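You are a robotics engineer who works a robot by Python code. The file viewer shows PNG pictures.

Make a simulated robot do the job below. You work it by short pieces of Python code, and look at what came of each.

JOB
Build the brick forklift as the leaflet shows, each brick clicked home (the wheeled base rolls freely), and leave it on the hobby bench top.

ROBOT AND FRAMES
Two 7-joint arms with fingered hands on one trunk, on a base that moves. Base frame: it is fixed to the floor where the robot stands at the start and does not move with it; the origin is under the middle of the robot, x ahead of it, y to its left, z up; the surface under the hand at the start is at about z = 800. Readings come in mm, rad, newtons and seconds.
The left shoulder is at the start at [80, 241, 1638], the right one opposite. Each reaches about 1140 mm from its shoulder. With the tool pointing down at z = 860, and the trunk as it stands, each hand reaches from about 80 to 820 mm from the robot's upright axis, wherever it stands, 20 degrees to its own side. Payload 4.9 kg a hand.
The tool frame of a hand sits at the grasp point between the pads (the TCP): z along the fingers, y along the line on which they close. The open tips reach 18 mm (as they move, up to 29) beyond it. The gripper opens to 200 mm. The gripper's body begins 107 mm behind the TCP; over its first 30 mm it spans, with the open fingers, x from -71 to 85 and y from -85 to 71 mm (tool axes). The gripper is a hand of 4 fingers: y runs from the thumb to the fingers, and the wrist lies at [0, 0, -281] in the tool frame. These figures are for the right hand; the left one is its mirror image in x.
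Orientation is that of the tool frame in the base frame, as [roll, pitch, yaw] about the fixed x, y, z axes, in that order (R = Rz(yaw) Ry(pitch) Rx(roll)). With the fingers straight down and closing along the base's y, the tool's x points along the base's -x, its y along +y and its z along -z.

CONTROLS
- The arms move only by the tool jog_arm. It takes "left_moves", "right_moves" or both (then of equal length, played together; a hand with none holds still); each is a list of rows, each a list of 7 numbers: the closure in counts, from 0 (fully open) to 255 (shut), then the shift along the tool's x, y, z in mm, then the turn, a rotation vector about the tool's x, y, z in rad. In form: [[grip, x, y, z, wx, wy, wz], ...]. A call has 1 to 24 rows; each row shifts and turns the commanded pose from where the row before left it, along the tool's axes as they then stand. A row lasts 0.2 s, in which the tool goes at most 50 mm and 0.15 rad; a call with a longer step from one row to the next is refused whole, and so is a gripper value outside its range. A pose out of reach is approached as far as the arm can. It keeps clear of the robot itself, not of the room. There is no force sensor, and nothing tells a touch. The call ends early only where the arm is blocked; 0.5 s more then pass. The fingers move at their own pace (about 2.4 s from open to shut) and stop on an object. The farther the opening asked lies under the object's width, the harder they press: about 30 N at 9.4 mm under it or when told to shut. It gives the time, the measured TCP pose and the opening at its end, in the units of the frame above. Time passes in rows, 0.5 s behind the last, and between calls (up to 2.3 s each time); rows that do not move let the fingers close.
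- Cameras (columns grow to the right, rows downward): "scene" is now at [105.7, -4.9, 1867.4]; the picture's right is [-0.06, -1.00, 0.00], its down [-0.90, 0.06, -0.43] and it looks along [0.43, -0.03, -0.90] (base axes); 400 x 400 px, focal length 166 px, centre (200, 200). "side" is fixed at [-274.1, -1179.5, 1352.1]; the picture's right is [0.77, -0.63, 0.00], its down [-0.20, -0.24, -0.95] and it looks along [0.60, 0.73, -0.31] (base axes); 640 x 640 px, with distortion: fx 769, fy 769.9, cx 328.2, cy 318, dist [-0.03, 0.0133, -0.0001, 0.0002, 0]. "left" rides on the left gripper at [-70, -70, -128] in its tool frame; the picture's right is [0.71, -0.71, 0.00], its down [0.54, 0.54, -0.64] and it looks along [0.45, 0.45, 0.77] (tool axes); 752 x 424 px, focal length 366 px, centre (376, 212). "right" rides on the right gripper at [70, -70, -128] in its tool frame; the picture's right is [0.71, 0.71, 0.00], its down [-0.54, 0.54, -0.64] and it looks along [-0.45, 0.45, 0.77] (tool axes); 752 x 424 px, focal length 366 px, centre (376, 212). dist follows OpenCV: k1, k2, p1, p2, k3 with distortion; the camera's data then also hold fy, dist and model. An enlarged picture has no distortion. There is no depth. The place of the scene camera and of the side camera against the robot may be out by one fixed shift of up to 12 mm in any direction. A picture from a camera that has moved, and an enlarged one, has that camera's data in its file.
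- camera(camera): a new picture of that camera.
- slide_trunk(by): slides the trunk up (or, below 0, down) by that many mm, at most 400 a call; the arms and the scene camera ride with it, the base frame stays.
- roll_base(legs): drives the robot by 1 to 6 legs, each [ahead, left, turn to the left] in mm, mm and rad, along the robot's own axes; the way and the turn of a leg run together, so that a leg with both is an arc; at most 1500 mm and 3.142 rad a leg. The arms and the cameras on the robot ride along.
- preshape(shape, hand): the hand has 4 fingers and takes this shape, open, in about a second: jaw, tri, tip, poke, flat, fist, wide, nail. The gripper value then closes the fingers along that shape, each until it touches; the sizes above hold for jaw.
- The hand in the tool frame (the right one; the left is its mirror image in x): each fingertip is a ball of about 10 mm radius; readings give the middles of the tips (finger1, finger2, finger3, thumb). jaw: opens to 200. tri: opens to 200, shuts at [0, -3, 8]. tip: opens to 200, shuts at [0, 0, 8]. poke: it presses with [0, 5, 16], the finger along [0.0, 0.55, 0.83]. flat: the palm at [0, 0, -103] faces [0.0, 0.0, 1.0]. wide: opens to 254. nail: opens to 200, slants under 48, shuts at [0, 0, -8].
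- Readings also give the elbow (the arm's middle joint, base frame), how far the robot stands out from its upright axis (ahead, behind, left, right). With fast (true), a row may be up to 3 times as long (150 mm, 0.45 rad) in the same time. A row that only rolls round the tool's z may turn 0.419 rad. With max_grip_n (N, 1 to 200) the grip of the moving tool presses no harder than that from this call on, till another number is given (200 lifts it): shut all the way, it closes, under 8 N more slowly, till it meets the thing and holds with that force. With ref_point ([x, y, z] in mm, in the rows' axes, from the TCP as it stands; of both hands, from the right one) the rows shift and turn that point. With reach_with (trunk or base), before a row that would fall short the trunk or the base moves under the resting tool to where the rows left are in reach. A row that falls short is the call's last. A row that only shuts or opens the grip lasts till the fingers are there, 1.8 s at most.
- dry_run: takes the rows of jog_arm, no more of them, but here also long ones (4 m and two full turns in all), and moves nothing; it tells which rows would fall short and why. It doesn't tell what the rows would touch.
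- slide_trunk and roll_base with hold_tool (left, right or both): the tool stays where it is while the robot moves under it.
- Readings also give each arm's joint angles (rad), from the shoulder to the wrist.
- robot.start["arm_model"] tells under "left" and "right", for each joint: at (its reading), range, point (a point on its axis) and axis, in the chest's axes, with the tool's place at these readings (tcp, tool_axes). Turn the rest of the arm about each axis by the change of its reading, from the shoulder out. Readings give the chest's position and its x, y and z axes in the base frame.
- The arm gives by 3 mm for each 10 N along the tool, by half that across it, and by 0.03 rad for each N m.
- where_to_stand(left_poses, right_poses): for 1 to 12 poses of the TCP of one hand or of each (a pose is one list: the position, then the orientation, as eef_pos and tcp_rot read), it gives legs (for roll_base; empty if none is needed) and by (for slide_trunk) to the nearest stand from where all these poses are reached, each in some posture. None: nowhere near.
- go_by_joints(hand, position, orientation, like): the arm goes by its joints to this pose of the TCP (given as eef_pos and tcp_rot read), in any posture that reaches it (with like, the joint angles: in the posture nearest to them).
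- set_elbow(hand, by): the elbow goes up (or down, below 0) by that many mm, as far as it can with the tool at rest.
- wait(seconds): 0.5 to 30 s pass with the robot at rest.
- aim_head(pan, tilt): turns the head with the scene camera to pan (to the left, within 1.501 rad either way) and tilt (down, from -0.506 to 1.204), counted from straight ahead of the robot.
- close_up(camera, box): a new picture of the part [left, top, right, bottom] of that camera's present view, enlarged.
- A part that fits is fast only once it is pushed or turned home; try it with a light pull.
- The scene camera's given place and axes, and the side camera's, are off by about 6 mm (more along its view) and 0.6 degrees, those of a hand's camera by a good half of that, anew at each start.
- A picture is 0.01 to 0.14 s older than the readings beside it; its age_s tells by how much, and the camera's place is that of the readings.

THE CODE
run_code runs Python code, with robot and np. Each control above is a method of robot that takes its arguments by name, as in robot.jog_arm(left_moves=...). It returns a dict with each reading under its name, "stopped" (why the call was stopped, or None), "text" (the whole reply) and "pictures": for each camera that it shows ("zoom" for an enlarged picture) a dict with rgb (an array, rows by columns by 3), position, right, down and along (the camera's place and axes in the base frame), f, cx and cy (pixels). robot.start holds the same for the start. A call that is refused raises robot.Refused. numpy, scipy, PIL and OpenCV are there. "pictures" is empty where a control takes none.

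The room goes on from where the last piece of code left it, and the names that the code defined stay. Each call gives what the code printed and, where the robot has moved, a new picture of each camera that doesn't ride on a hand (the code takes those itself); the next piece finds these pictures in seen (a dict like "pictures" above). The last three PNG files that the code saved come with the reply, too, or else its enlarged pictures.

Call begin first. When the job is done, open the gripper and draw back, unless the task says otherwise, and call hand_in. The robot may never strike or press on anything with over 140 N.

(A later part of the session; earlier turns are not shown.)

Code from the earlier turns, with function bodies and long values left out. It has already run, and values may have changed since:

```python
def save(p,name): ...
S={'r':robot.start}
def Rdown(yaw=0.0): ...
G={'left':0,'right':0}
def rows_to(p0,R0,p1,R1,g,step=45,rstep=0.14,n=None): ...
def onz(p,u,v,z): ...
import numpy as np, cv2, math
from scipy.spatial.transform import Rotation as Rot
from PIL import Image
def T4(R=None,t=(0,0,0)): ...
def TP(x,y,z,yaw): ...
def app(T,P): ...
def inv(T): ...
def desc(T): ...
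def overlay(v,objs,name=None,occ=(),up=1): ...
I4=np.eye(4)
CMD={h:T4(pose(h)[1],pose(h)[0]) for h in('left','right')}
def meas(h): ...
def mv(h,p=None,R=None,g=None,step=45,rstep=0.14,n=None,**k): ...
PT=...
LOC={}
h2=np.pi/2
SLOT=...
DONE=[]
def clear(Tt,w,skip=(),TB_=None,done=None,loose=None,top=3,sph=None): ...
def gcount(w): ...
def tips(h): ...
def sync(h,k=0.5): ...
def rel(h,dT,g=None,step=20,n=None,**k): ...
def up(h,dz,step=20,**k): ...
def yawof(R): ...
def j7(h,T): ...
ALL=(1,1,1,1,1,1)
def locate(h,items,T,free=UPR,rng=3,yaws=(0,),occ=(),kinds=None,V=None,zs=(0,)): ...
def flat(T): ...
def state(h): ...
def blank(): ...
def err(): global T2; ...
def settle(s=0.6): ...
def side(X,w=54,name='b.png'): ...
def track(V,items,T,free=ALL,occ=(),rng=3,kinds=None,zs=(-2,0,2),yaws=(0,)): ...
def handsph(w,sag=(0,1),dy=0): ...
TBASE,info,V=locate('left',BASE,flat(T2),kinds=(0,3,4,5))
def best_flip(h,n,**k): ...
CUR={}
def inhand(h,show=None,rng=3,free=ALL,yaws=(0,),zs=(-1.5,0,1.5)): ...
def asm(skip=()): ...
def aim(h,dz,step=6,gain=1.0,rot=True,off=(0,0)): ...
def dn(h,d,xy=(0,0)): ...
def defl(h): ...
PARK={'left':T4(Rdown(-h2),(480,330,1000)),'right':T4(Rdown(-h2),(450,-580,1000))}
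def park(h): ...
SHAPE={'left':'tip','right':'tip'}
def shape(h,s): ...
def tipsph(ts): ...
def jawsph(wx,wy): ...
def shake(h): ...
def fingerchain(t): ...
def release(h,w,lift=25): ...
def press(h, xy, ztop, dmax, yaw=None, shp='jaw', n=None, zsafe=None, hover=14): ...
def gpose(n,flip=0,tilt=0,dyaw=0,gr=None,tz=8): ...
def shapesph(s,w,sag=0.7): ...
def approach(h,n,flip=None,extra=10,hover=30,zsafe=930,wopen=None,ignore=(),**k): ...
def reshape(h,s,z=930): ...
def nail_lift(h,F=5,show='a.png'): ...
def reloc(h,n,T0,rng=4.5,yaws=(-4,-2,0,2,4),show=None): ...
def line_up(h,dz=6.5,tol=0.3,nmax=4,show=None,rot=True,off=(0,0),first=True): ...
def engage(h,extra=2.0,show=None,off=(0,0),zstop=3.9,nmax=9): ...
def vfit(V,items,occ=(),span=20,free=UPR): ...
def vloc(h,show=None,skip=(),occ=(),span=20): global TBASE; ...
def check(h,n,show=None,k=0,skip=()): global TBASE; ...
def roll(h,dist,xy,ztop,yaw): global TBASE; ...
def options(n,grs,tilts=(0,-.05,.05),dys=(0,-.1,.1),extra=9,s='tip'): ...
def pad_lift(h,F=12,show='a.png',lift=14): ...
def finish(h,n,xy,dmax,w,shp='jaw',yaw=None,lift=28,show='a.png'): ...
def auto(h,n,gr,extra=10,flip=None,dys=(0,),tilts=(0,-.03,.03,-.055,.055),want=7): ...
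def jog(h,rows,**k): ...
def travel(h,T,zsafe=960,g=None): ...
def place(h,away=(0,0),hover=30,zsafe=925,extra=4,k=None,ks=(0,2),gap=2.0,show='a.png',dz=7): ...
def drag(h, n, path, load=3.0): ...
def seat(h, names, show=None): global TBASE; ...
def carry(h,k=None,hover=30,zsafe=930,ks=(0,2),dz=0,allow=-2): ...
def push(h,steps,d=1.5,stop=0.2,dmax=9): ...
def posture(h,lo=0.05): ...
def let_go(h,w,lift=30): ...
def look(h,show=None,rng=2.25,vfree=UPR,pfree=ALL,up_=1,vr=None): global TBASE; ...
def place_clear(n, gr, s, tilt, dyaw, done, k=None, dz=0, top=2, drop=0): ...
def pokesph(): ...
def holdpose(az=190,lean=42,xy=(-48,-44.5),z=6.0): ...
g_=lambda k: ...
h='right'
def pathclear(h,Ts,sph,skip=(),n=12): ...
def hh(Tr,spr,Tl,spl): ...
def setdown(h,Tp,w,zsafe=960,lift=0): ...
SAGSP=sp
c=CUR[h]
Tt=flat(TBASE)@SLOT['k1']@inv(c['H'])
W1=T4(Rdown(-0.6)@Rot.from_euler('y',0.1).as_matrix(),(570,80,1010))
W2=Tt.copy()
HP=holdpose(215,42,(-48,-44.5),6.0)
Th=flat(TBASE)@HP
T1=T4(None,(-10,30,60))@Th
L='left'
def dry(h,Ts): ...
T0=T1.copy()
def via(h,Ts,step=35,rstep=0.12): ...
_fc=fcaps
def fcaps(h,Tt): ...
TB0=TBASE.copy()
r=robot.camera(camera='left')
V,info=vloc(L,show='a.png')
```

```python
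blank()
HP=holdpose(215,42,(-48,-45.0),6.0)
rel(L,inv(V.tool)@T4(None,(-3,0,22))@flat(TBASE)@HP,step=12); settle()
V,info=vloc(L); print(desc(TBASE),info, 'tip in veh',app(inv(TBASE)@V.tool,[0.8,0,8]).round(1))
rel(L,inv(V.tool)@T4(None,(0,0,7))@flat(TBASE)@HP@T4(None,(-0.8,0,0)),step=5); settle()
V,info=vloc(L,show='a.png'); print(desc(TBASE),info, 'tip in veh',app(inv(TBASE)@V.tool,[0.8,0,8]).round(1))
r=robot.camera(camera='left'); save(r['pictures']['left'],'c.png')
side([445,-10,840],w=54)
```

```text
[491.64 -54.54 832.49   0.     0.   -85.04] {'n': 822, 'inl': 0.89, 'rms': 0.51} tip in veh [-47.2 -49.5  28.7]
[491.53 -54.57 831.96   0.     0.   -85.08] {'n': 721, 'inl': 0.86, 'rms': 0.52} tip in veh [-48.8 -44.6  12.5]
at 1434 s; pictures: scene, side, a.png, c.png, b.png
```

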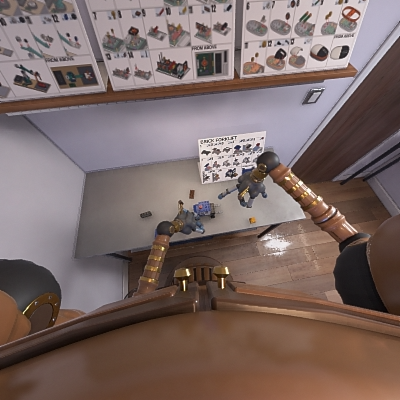

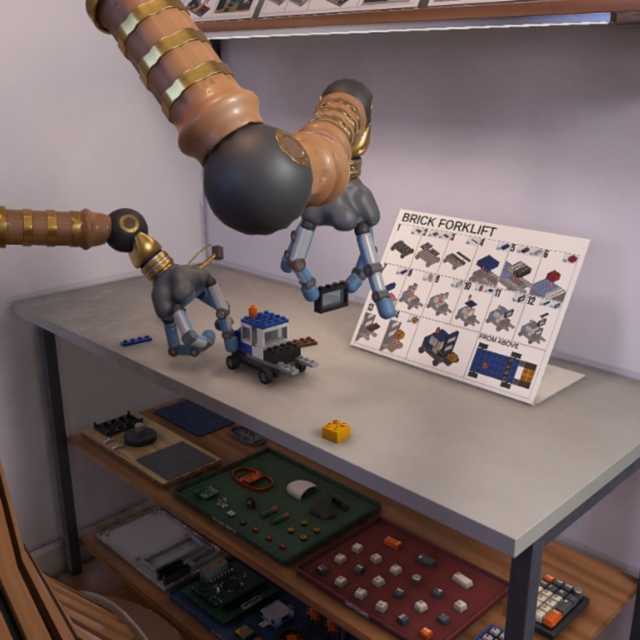

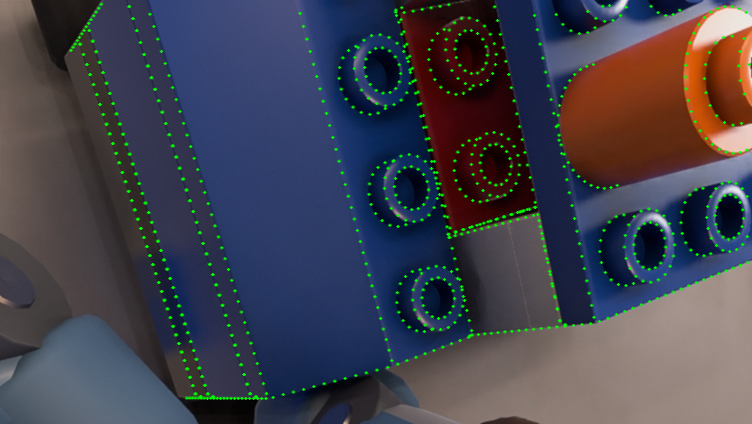

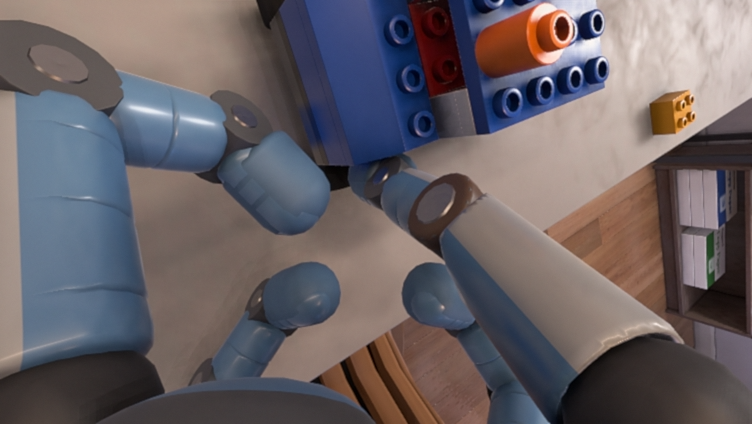

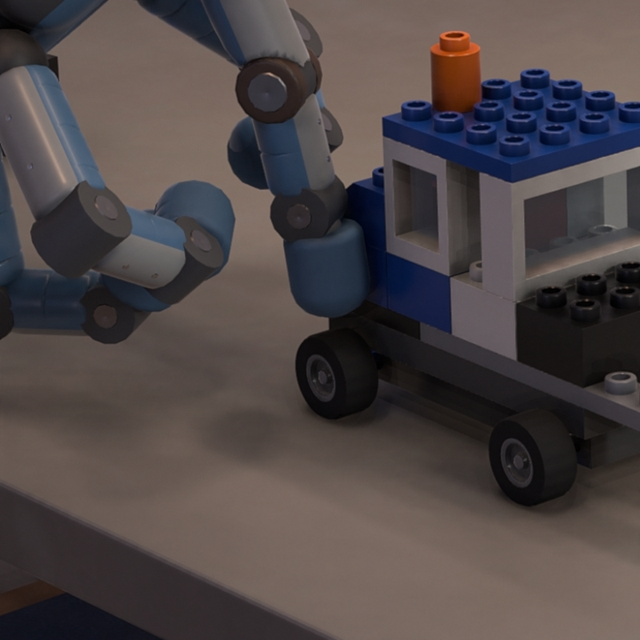

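```python
blank()
def tipveh(L='left'):
    V,info=vloc(L,span=6); t=np.array(tips(L)[3]); return app(inv(TBASE)@V.tool,t).round(1),info['inl']
mv(L,CMD[L][:3,3]+TBASE[:3,:3]@np.array([0.6,-0.2,0])); settle()
d0=meas(L)[:3,3]-CMD[L][:3,3]
for k in range(8):
    up(L,-1.5,step=1.5); settle(); dd=meas(L)[:3,3]-CMD[L][:3,3]-d0
    print(k,dd.round(1),tips(L)[3],tipveh(),desc(TBASE)[[0,1,2,5]])
    if dd[2]>2.0: break
side([445,-10,840],w=54)
```

```text
0 [-0.7  1.4  1. ] [ 0.8 -0.1  8. ] (array([-48.3, -45.8,  11.3]), 0.87) [491.76 -53.36 832.44 -85.07]
1 [-0.4 -1.6  1. ] [ 0.8 -0.1  8. ] (array([-48.3, -44.7,   9.8]), 0.86) [490.92 -54.81 833.36 -85.17]
2 [-0.5 -0.1  1.8] [ 0.8 -0.1  8. ] (array([-48. , -45. ,   8.7]), 0.86) [491.62 -53.48 832.84 -85.16]
3 [-0.2 -0.5  0.3] [ 0.8 -0.1  8. ] (array([-48.2, -45. ,   7.2]), 0.84) [491.61 -54.27 831.88 -85.13]
4 [-0.8 -0.5  1.4] [ 0.8 -0.1  8. ] (array([-48.4, -45.1,   5.7]), 0.86) [491.51 -53.59 833.07 -85.17]
5 [-1.1 -1.3  2.5] [ 0.8 -0.1  8. ] (array([-48.1, -45.3,   4.5]), 0.84) [491.41 -54.81 832.87 -85.14]
at 1441 s; pictures: scene, side, a.png, b.png
```

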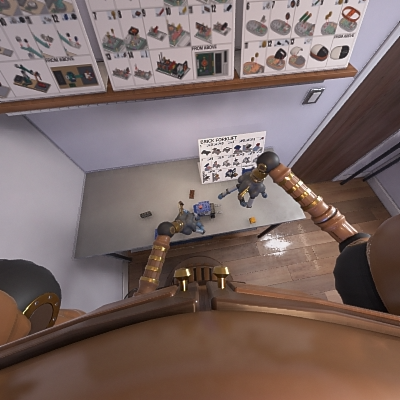

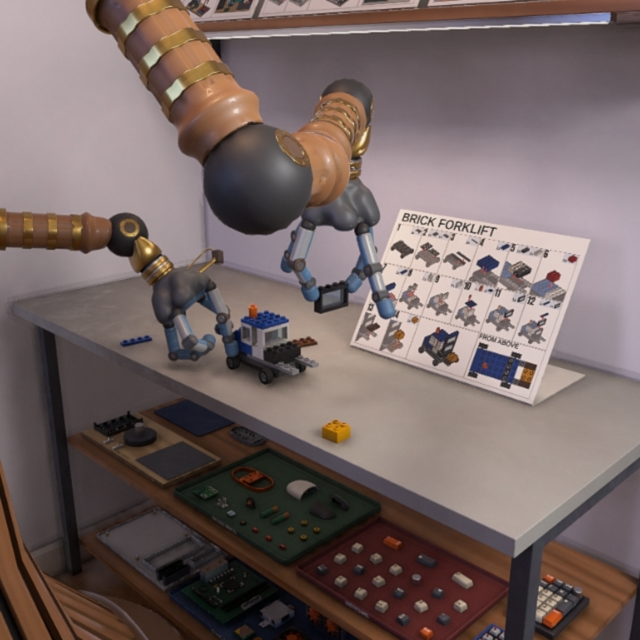

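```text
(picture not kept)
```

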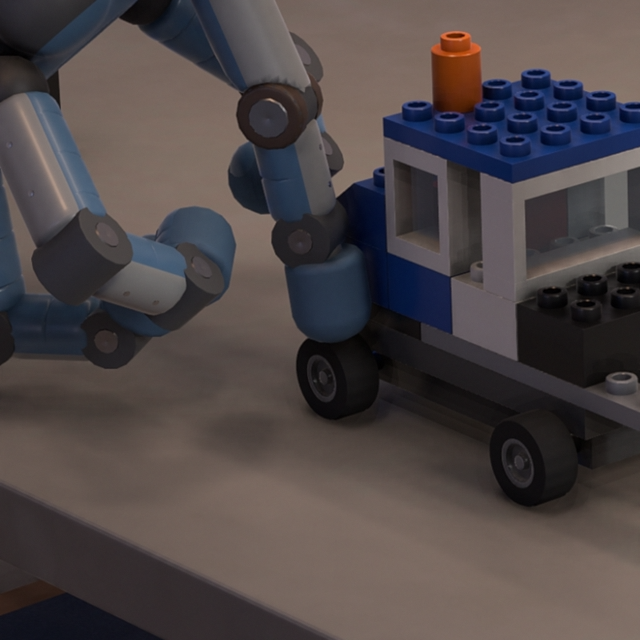

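```python
blank()
zp=4.5; load=0
for k in range(6):
    up(L,-1.5,step=1.5); settle(); t,q=tipveh(); load+=1.5-(zp-t[2]); zp=t[2]
    print(k,t,q,'load',round(load,1),tips(L)[3],desc(TBASE)[[0,1,2,5]])
    if load>2.6: break
state(L)
side([445,-10,840],w=54)
```

```text
0 [-48.8 -45.4   3.3] 0.85 load 0.3 [0.5 0.6 8.6] [491.74 -55.59 832.93 -85.12]
1 [-48.9 -45.2   2.9] 0.83 load 1.4 [0.5 0.6 8.6] [491.67 -55.12 833.1  -85.11]
2 [-49.  -44.5   4.3] 0.83 load 4.3 [ 0.  -0.2  6.5] [491.31 -54.15 832.5  -85.18]
left cmd [440.56  -4.86 836.68] meas-cmd [ 0.53 -3.18 -2.95  0.43 -0.18 -0.02] open 0.2 [[-33.8, 0.0, -39.4], [-0.6, 34.4, -39.2], [33.8, 0.2, -39.3], [0.0, -0.2, 6.5]]
at 1445 s; pictures: scene, side, a.png, b.png
```

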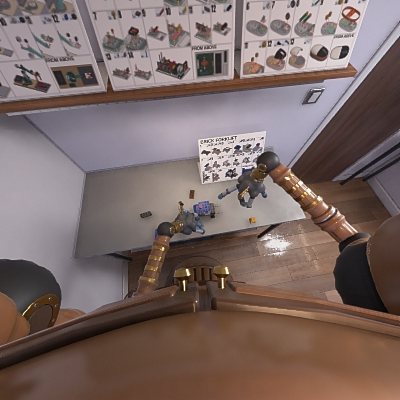

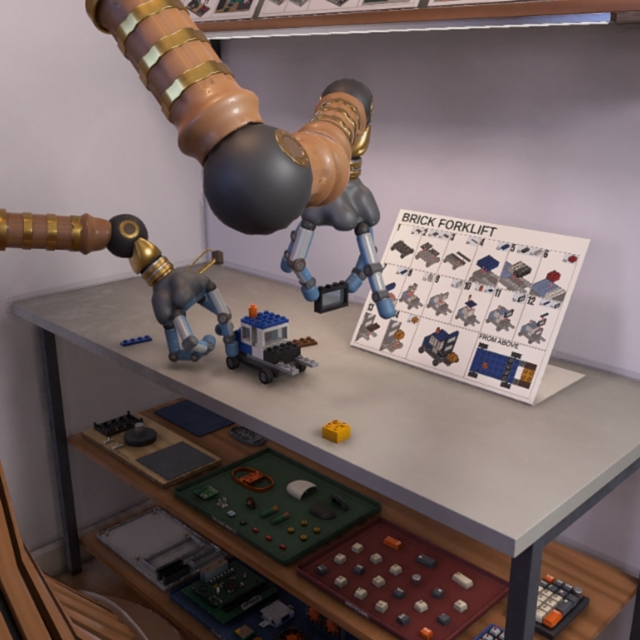

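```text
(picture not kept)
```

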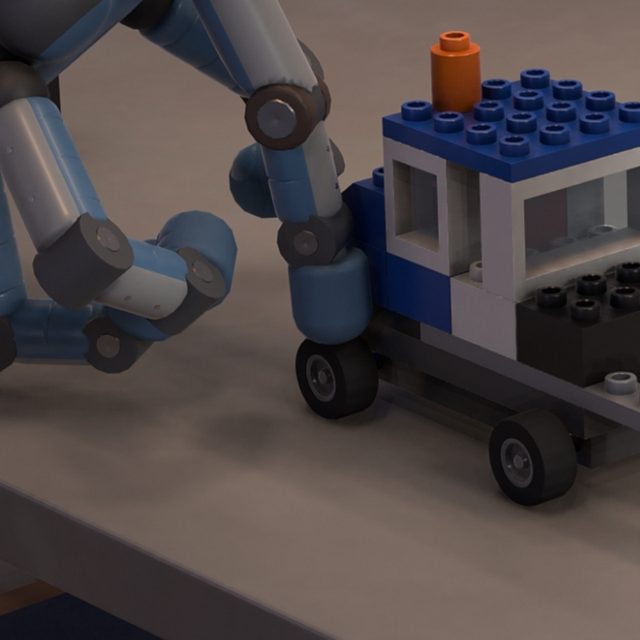

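```python
blank()
c=CUR[h]; Tt=flat(TBASE)@SLOT['k1']@inv(c['H'])
print('hands',hh(Tt,tipsph(tips(h)),meas(L),pokesph()))
Ta=T4(None,(0,0,100))@Tt
dry(h,[Ta,T4(None,(0,0,30))@Tt,T4(None,(0,0,-8))@Tt]); print(pathclear(h,[Ta,Tt],tipsph(tips(h)),skip=('k1',)))
```

```text
hands 35.7
every row is in reach
right fingertips at the last pose, as now bent (base frame): [[496.0, 6.0, 894.0], [535.0, -110.0, 881.0], [498.0, -236.0, 875.0], [458.0, -111.0, 882.0]]
('V.orange', 6.4)
at 1445 s; pictures: scene, side, a.png
```

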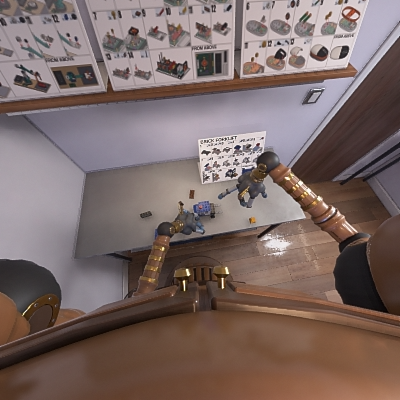

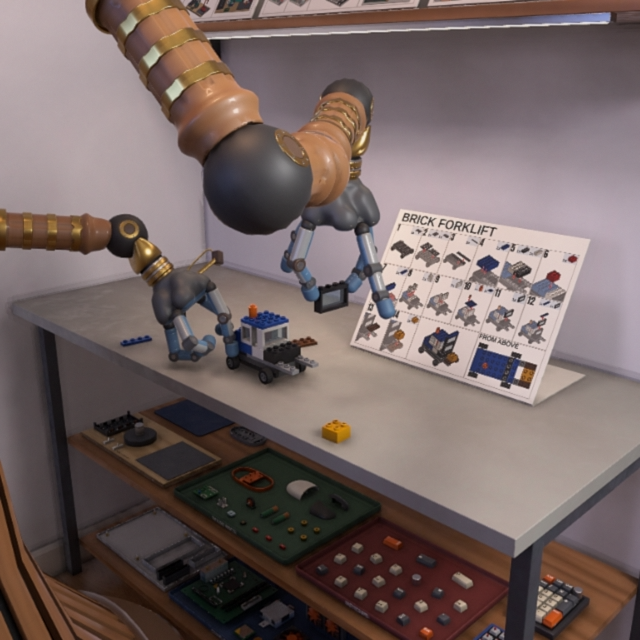

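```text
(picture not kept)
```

```python
blank()
Ta=T4(None,(0,-50,85))@Tt; Tb_=T4(None,(0,0,30))@Tt
print(pathclear(h,[Ta,Tb_],tipsph(tips(h)),skip=('k1',)))
c['slot']=SLOT['k1']; c['k']=0
via(h,[Ta,Tb_],step=25)
E=look(h,show='a.png',rng=3.75,vr=6); state(L)
side([480,-60,890],w=90)
```

```text
('V.roof', 18.3)
 off [ 0.08  0.75 30.21 -0.04 -0.02  0.17] | veh [492.97 -54.42 832.04 -84.71] 0.95 0.94 1364
left cmd [440.56  -4.86 836.68] meas-cmd [ 2.3  -2.28 -4.16  0.43 -0.18 -0.02] open 0.2 [[-33.8, 0.0, -39.4], [-0.6, 34.4, -39.2], [33.8, 0.2, -39.3], [0.0, 0.0, 8.1]]
at 1448 s; pictures: scene, side, a.png, b.png
```

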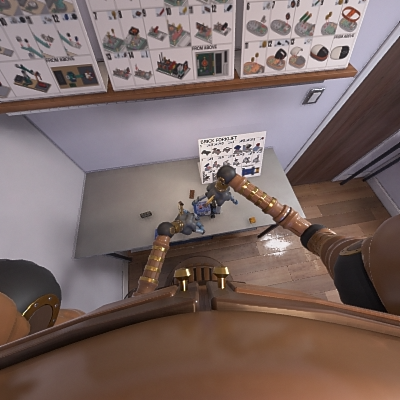

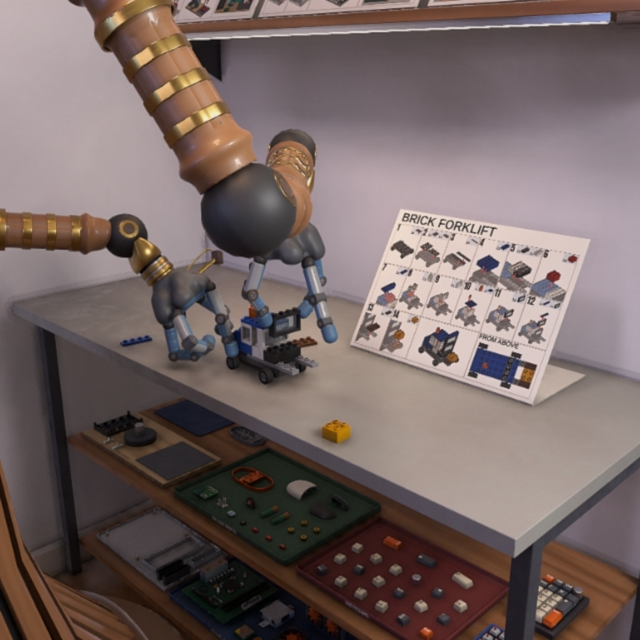

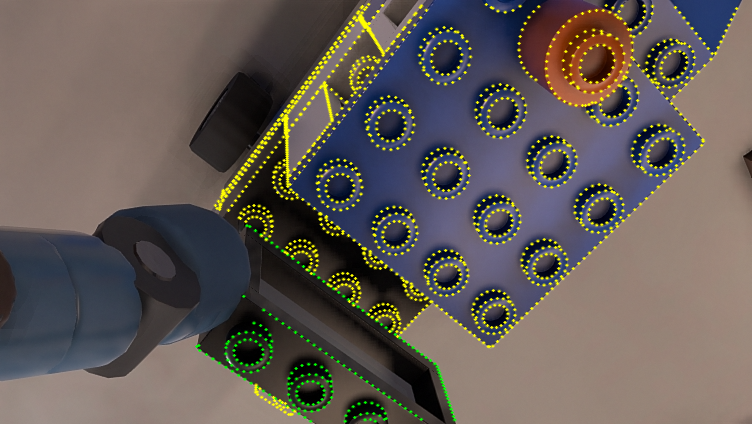

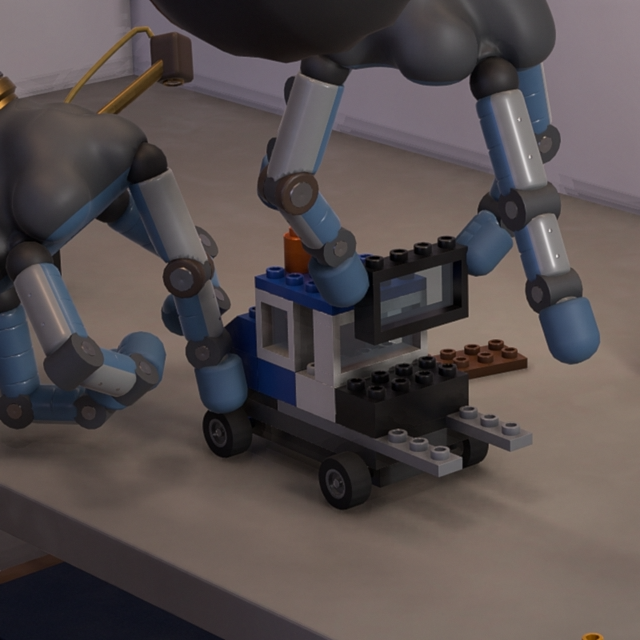

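```python
blank()
print(S['r']['right_elbow'],S['r']['right_joint angles'])
aim(h,16); look(h)
line_up(h,7,tol=0.4,nmax=4,first=False,show='a.png')
E=engage(h,1.5,'a.png'); state(h); state(L)
side([490,-100,870],w=54)
```

```text
[215.1, -437.9, 1186.2] [1.145, 0.579, -1.873, 1.922, 0.62, -1.635, 0.864]
 off [ 0.05 -1.09 14.88  0.02 -0.34 -0.58] | veh [493.29 -53.83 832.82 -84.68] 0.92 0.94 1363
 off [ 0.36  0.2   7.75 -0.13  0.08 -0.14] | veh [492.08 -53.21 832.7  -84.7 ] 0.92 0.93 1325
 off [-0.06 -0.2   6.15 -0.12  0.11 -0.13] | veh [492.79 -53.57 832.94 -84.7 ] 0.91 0.93 1339
 off [-0.55 -0.44  4.19 -0.09  0.16 -0.16] | veh [492.45 -54.09 831.94 -84.73] 0.91 0.93 1339
 off [-0.44  0.07  3.22 -0.1   0.1  -0.05] | veh [491.98 -54.08 832.42 -84.81] 0.88 0.94 1331
 off [ 0.17  0.22  2.92  0.11 -0.19  0.01] | veh [492.29 -53.62 831.81 -84.78] 0.87 0.93 1326
right cmd [ 498.64 -110.96  899.93] meas-cmd [ 0.88 -1.73  0.14 -0.17 -0.15 -0.04] open 61.0 [[116.6, 0.2, 6.2], [0.8, 38.5, 6.5], [-126.1, -0.1, 1.7], [0.6, -39.2, 7.1]]
left cmd [440.56  -4.86 836.68] meas-cmd [ 0.97 -2.92 -3.99  0.37 -0.19  0.06] open 0.2 [[-33.8, 0.0, -39.4], [-0.6, 34.4, -39.2], [33.8, 0.2, -39.3], [0.0, 0.1, 7.8]]
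at 1457 s; pictures: scene, side, a.png, b.png
```

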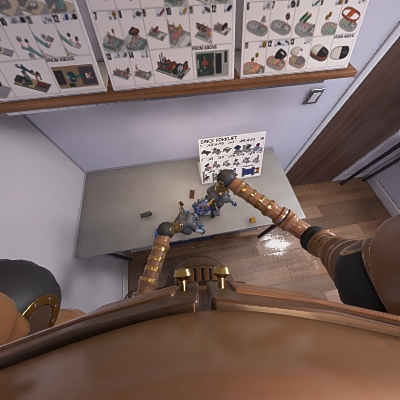

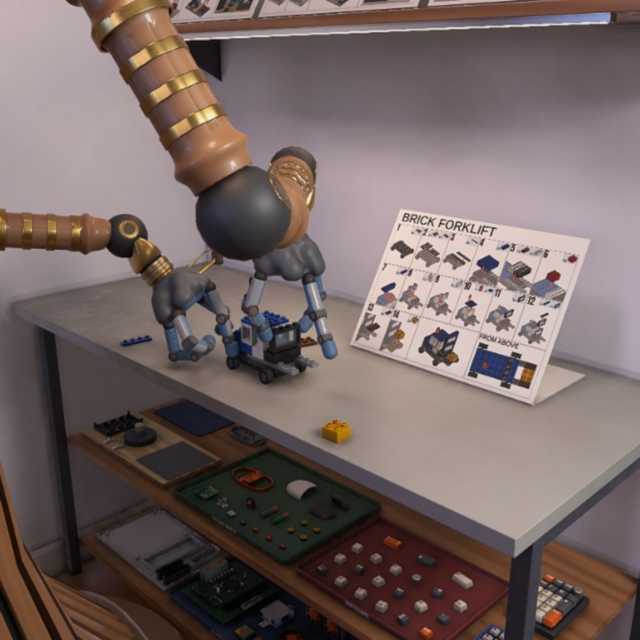

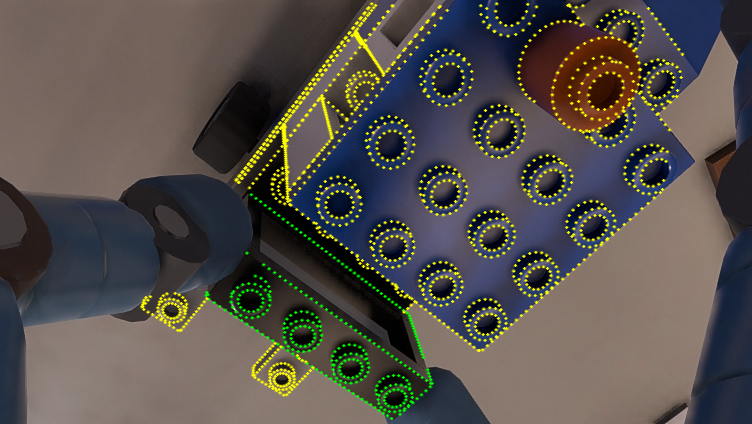

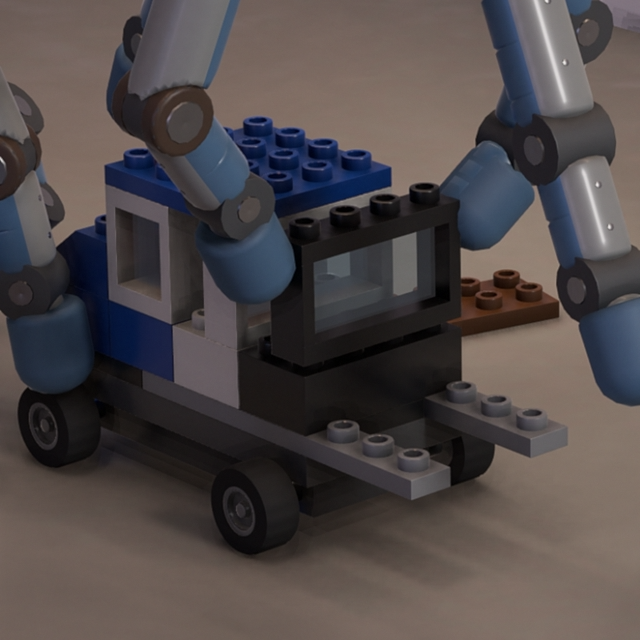

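```python
blank()
for k in range(9):
    dn(h,1.5); E=look(h,vfree=ALL); d=desc(E); print('   defl',round(defl(h),1))
    if d[2]<0.25 or defl(h)>10 or abs(d[4])>3.5: break
state(h); state(L)
side([490,-100,870],w=54)
```

```text
off [ 0.11  0.07  2.95 -0.02 -1.1  -0.07] | veh [492.74 -53.67 832.67   0.1    0.04 -84.8 ] 0.86 0.94 1330
   defl 1.0
 off [ 0.23  0.25  2.5  -0.01 -0.08  0.04] | veh [492.1  -54.13 832.08   0.06   0.13 -84.81] 0.85 0.94 1315
   defl 1.6
 off [ 2.05  2.58 -0.99  1.69 -0.79  0.87] | veh [492.17 -53.48 831.79   0.01   0.1  -84.79] 0.91 0.94 1301
   defl 1.5
right cmd [ 498.64 -110.95  895.43] meas-cmd [ 0.82 -1.04 -1.38 -0.06 -0.03 -0.04] open 61.0 [[116.6, 0.2, 6.2], [0.8, 38.5, 6.5], [-126.1, -0.1, 1.7], [-0.1, -37.5, 7.8]]
left cmd [440.56  -4.86 836.68] meas-cmd [ 0.75 -2.96 -3.96  0.37 -0.19  0.06] open 0.2 [[-33.8, 0.0, -39.4], [-0.6, 34.4, -39.2], [33.8, 0.2, -39.3], [0.0, 0.1, 7.8]]
at 1460 s; pictures: scene, side, a.png, b.png
```

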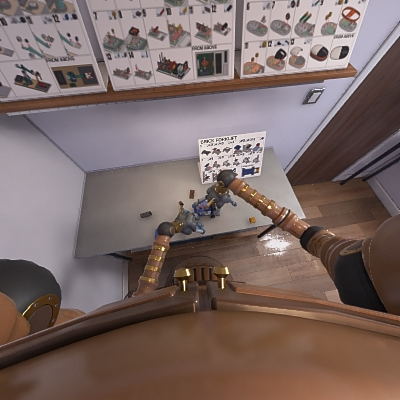

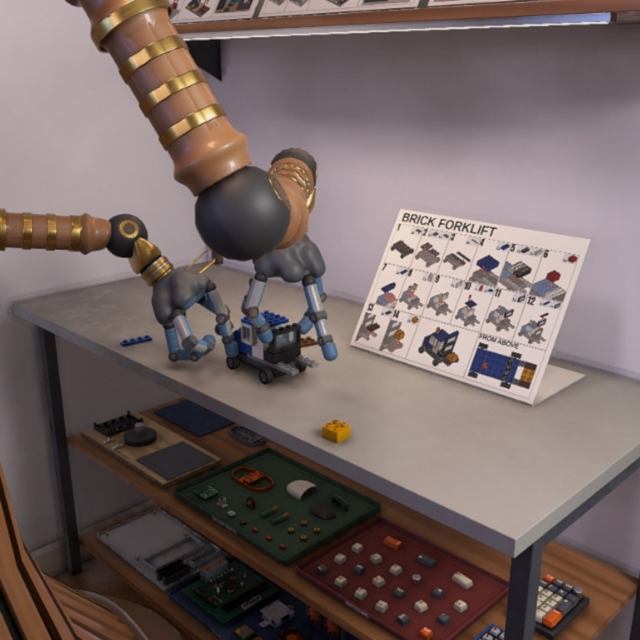

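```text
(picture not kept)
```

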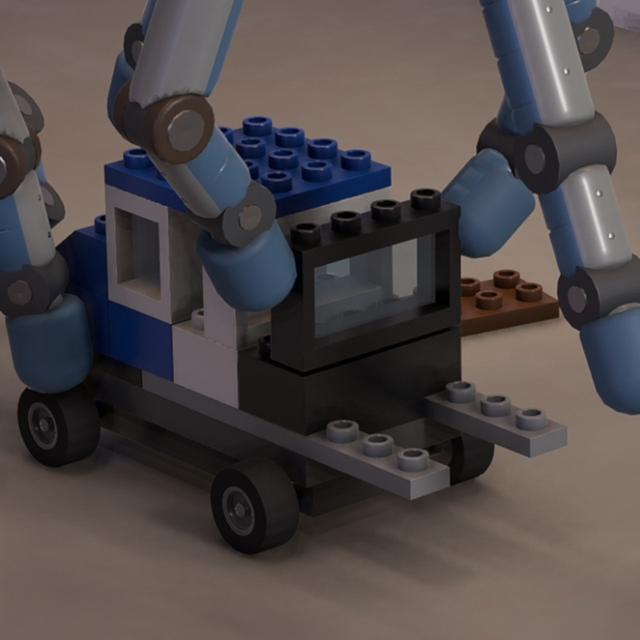

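```python
blank()
ims=[]
def seam(X,w=54,crop=(170,470,130,510)):
    z=side(X,w=w,name=None); return np.ascontiguousarray(z['rgb'][crop[0]:crop[1],crop[2]:crop[3]])
def bright(im,g=0.6): return (255*(im/255.)**g).astype(np.uint8)
for k in range(4):
    dn(h,1.7); print('defl',round(defl(h),1),tips(h)[[1,3]]); ims.append(bright(seam([490,-100,870])))
Image.fromarray(np.hstack(ims)).save('b.png')
c['H']=inv(meas(h))@flat(TBASE)@SLOT['k1']; E=look(h,show='a.png',vfree=ALL)
```

```text
defl 3.0 [[  0.   38.    7.1]
 [ -0.4 -39.2   7. ]]
defl 4.5 [[  0.5  38.4   7.1]
 [ -0.4 -39.2   7. ]]
defl 6.0 [[  0.5  37.9   7.3]
 [  0.4 -37.9   6.5]]
defl 6.6 [[  0.5  37.9   7.3]
 [ -0.3 -38.9   7. ]]
 off [ 0.11  0.05 -0.15 -0.14 -0.1  -0.14] | veh [492.04 -54.54 832.51   0.05   0.01 -84.7 ] 0.84 0.94 1301
at 1466 s; pictures: scene, side, b.png, a.png
```

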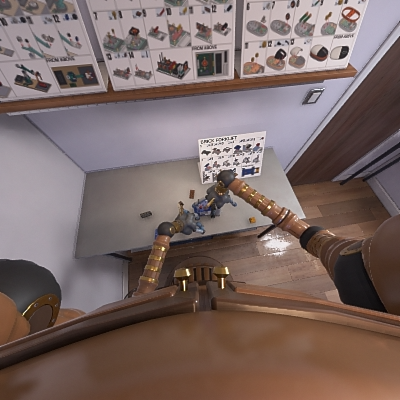

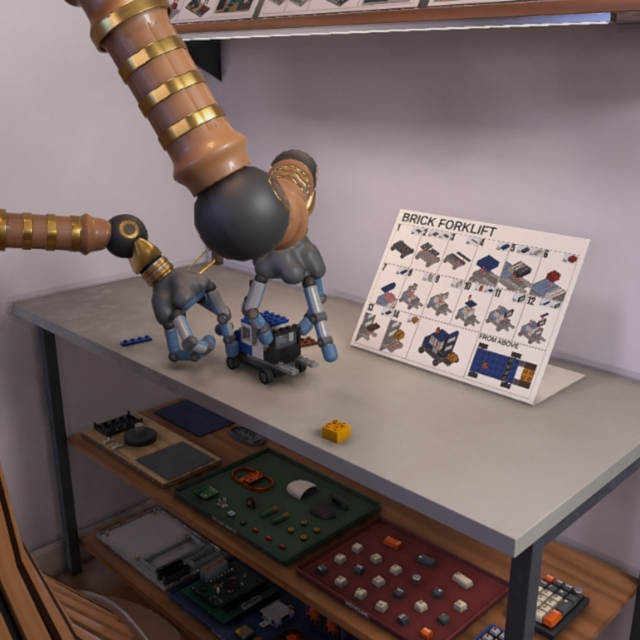

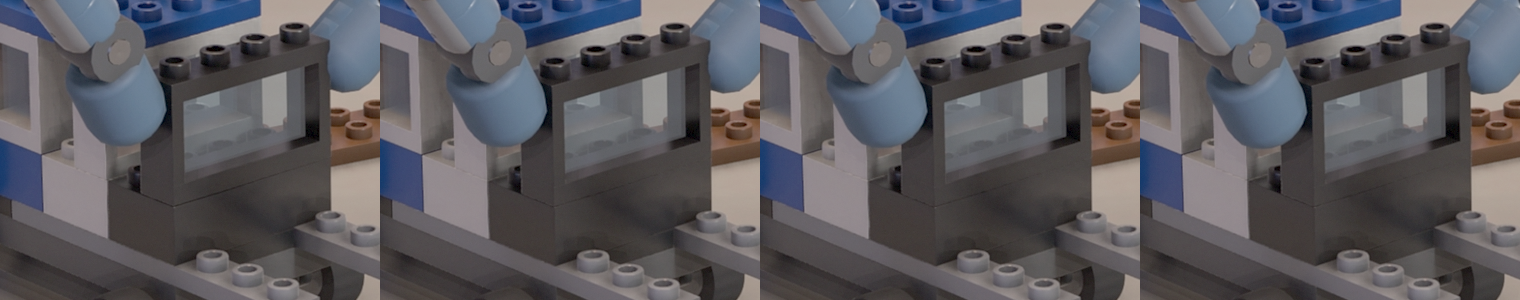

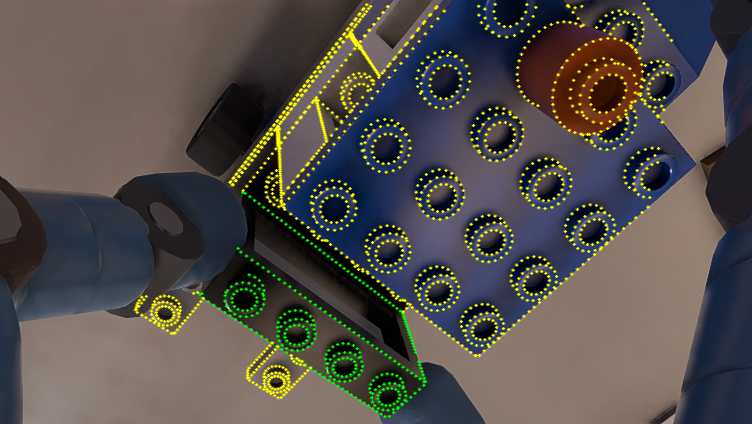

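```python
blank()
dn(h,1.5); print(defl(h))
let_go(h,78,lift=14); DONE.append('k1')
via(h,[T4(None,(0,-15,22))@CMD[h]],step=10)
seat(h,['k1','roof','black'],show='a.png'); state(L)
side([490,-100,870],w=54)
```

```text
8.565839504251699
 seat [('k1', -0.21, -0.04, 0.97), ('roof', -0.03, 0.02, 0.99), ('black', -0.21, -0.01, 0.84)] | veh [493.39 -53.29 832.6    0.     0.11 -84.77] 0.95
left cmd [440.56  -4.86 836.68] meas-cmd [ 1.47 -4.26 -3.19  0.31 -0.18 -0.02] open 0.2 [[-33.8, 0.0, -39.4], [-0.6, 34.4, -39.2], [33.8, 0.2, -39.3], [-0.2, 0.3, 7.8]]
at 1476 s; pictures: scene, side, a.png, b.png
```

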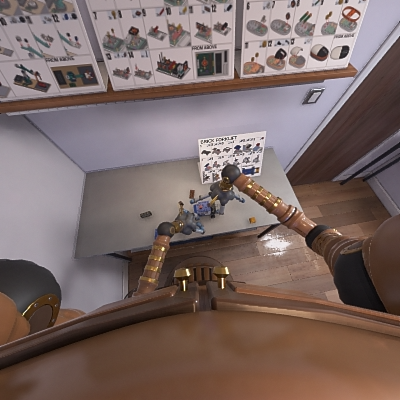

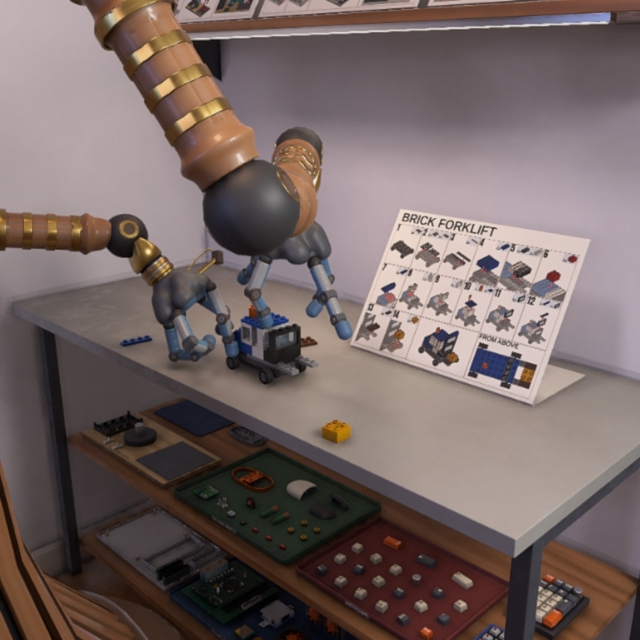

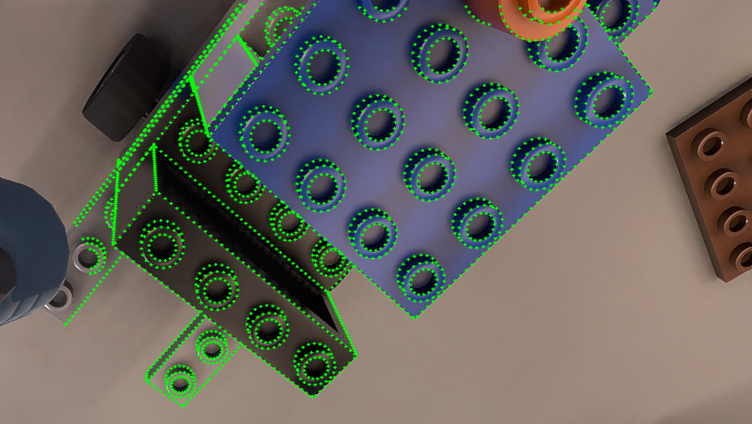

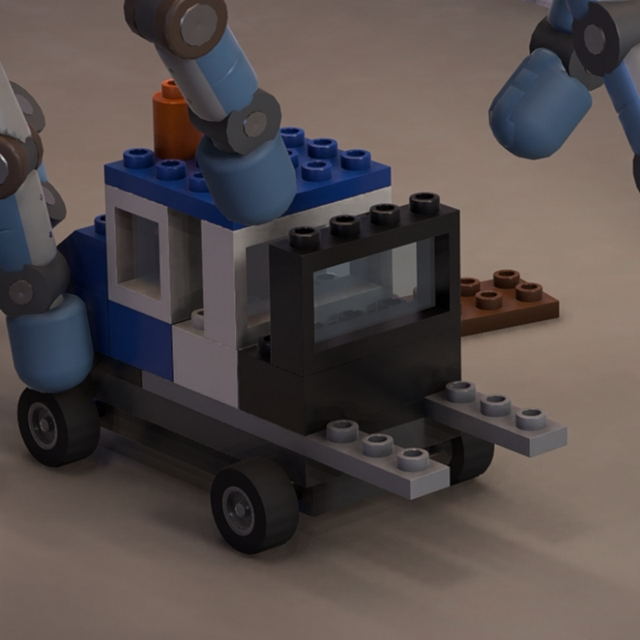

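```python
blank()
WAIT=CMD[h].copy(); WAIT[:3,3]=(490,-260,1020)
via(h,[T4(None,(0,-45,45))@CMD[h],WAIT])
def hold_off(parkit=True):
    up(L,6,step=1.5); settle(); up(L,4,step=2)
    C=CMD[L]; A=T4(None,(-6,2,25))@C; B=T4(None,(-12,30,62))@C; Q=B.copy(); Q[:3,3]=(450,200,965)
    via(L,[A],step=10); via(L,[B,Q]+([PARK[L]] if parkit else []))
def hold_on(load=3.0,az=215,lean=42,y=-45.0):
    HP=holdpose(az,lean,(-48,y),4.0); Th=flat(TBASE)@HP; T1=T4(None,(-10,30,62))@Th; T0=T1.copy(); T0[:3,3]=(450,max(200,T1[1,3]+150),965)
    pc=pathclear(L,[T0,T1],pokesph()); print('hold path',pc); assert pc[1]>8
    via(L,[T0,T1]); V,info=vloc(L); assert info['inl']>0.75
    rel(L,inv(V.tool)@T4(None,(-4,0,24))@flat(TBASE)@HP,step=12); settle(); V,info=vloc(L,span=6); assert info['inl']>0.75
    rel(L,inv(V.tool)@T4(None,(0,0,6))@flat(TBASE)@HP@T4(None,(-0.8,0,0)),step=5); settle(); t,q=tipveh(); print(' thumb',t,q); assert q>0.72
    e=np.array([-48,y,5.5])-t; mv(L,CMD[L][:3,3]+TBASE[:3,:3]@e,step=2); settle(); t,q=tipveh(); print(' thumb',t,q)
    up(L,-(t[2]-4.0+load),step=1.2); settle(); print(' thumb',tipveh(),'defl',round(defl(L),1))
hold_off()
gr2=('x',(0,0,31))
for f in (0,1):
    Gp,w=gpose('k2',f,gr=gr2); print(f,'pick j7',round(j7(h,LOC['k2']@Gp),2),[round(j7(h,TBASE@SLOT['k2']@TP(0,0,0,k*h2)@Gp),2) for k in(0,2)], np.degrees(yawof((LOC['k2']@Gp)[:3,:3])).round(),clear(LOC['k2']@Gp,74,('k2',),sph=handsph(74)),clear(TBASE@SLOT['k2']@Gp,0,('k2',),sph=SAGSP))
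```

```text
0 pick j7 -2.23 [-0.21, 2.93] -165.0 [('table', 24.0), ('p14', 27.6), ('V.slope', 203.6)] [('V.orange', 16.3), ('V.k1', 19.4), ('V.roof', 25.3)]
1 pick j7 0.91 [2.93, -0.21] 15.0 [('table', 24.0), ('p14', 27.6), ('V.slope', 203.6)] [('V.orange', 17.7), ('V.k1', 19.4), ('V.roof', 25.6)]
at 1487 s; pictures: scene, side, a.png
```

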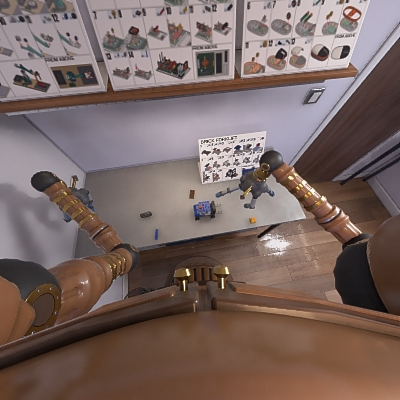

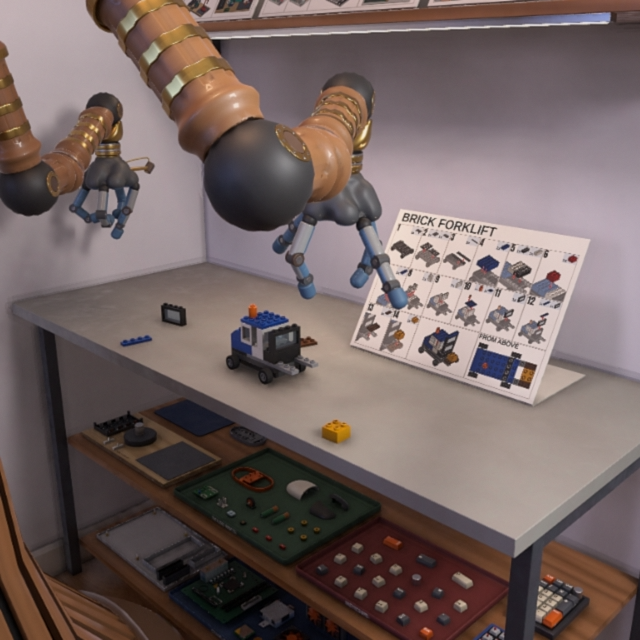

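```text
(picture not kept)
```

```python
blank()
PARK[L]=T4(Rdown(0.88),(420,660,980)); via(L,[PARK[L]])
Gp,w=gpose('k2',1,gr=gr2)
W1=T4(Rdown(-1.0),(500,20,1010)); W2=T4(None,(0,0,130))@LOC['k2']@Gp
dry(h,[W1,W2,LOC['k2']@Gp]); print(pathclear(h,[W1,W2],handsph(74)))
G[h]=gcount(74); via(h,[W1,W2]); print(S['r']['right_joint angles'],S['r']['right_elbow'])
V=approach(h,'k2',flip=1,gr=gr2,zsafe=900)
overlay(V,[([(PT['k2'],I4)],V.tool@CUR[h]['H'])],'a.png'); state(h)
```

```text
every row is in reach
right fingertips at the last pose, as now bent (base frame): [[352.0, 270.0, 852.0], [480.0, 355.0, 831.0], [633.0, 348.0, 853.0], [505.0, 263.0, 831.0]]
('V.orange', 69.1)
[-0.278, 0.998, -1.504, 1.225, 1.002, -1.436, -0.319] [432.2, -98.5, 1327.7]
k2 flip 1 j7 0.91 clear [('table', 24.0), ('p14', 27.6), ('V.slope', 203.7)]
 seen [493.26 309.43 799.69   0.     0.   -73.77] {'n': 382, 'inl': 0.88, 'rms': 0.41}
 err [-0.36 -0.1  -0.26  0.06 -0.2  -0.15] {'n': 389, 'inl': 0.9, 'rms': 0.39}
right cmd [493.18 308.55 838.56] meas-cmd [ 1.46  0.27  0.36 -0.22  0.16  0.35] open 73.7 [[145.3, -0.6, -11.6], [0.1, 47.4, 8.2], [-146.2, -0.2, -12.6], [-0.3, -47.4, 8.0]]
at 1499 s; pictures: scene, side, a.png
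```

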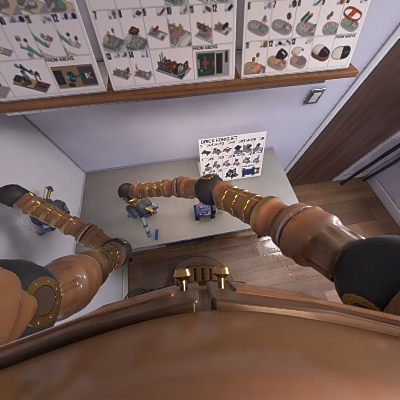

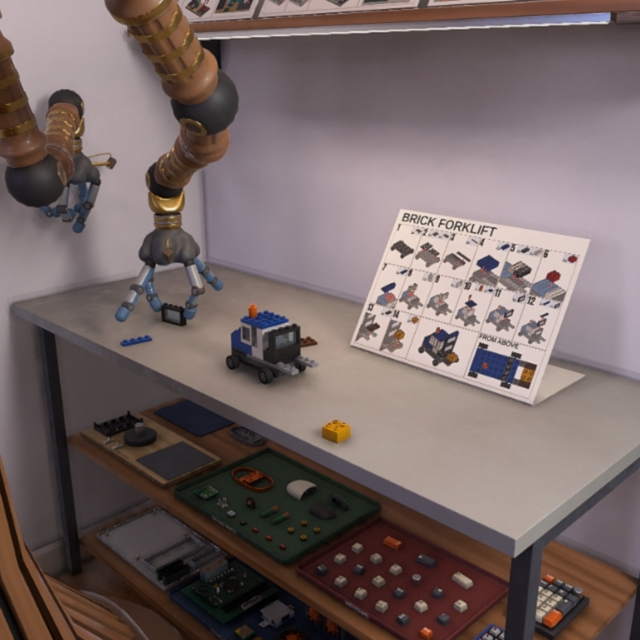

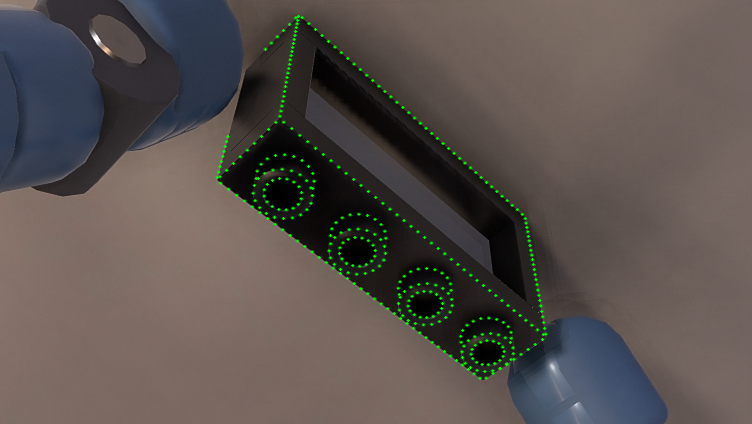

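```python
blank()
sp_=robot.start['pictures']['side']
print('wall/bench corners',onz(sp_,207,262,800).round(),onz(sp_,12,303,800).round())
T=pad_lift(h,F=20)
c=CUR[h]; c['slot']=SLOT['k2']@TP(0,0,0,np.pi); c['k']=2; Tt=flat(TBASE)@c['slot']@inv(c['H'])
WAIT=Tt.copy(); WAIT[:3,3]=(490,-260,1030)
W0=T4(None,(0,0,110))@CMD[h]; W1=T4(Rdown(-0.6),(500,130,1030))
print(pathclear(h,[W0,W1,WAIT],tipsph(tips(h)),skip=('k2',)),clear(Tt,0,('k2',),sph=tipsph(tips(h))))
via(h,[W0,W1,WAIT]); posture(h); inhand(h)
hold_on(3.0)
side([445,-10,840],w=54)
```

```text
wall/bench corners [864. 779. 800.] [272. 721. 800.]
right cmd [493.18 308.55 838.56] meas-cmd [ 1.46  0.27  0.46 -0.22  0.16  0.35] open 60.8 [[118.6, -0.2, 5.1], [0.2, 38.6, 7.6], [-114.4, 0.9, 6.2], [0.0, -38.2, 7.0]]
 in hand [-0.33  0.22 -1.68 -0.07 -0.34 -0.09] world [493.04 309.49 800.68   0.14   0.13 -73.98] {'n': 352, 'inl': 0.92, 'rms': 0.33}
 in hand [-0.32  0.22 -1.69 -0.1  -0.33 -0.12] world [493.13 309.   815.29   0.11   0.13 -73.91] {'n': 352, 'inl': 0.91, 'rms': 0.34}
right cmd [493.18 308.55 852.56] meas-cmd [ 0.77 -0.24 -0.24 -0.22  0.16  0.35] open 60.8 [[116.1, 0.2, 5.6], [0.2, 38.6, 7.6], [-114.4, 0.9, 6.2], [0.0, -38.2, 7.0]]
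('table', 34.2) [('V.k1', 17.3), ('V.orange', 17.5), ('V.roof', 23.9)]
 joints [1.335, 0.874, -1.874, 2.162, 0.843, -1.733, 0.787] -> [1.309, 0.942, -1.902, 2.164, 0.883, -1.676, 0.836]
 in hand [-0.6   0.42 -1.54 -0.23 -0.26 -0.06] world [ 488.55 -260.87  993.43   -0.28    0.05 -174.9 ] {'n': 351, 'inl': 0.94, 'rms': 0.37}
hold path ('V.slope', 31.3)
 thumb [-49.  -45.1  10.4] 0.85
 thumb [-48.3 -45.2   5.3] 0.85
 thumb (array([-48.1, -43.8,   3.7]), 0.85) defl 2.7
at 1523 s; pictures: scene, side, a.png, b.png
```

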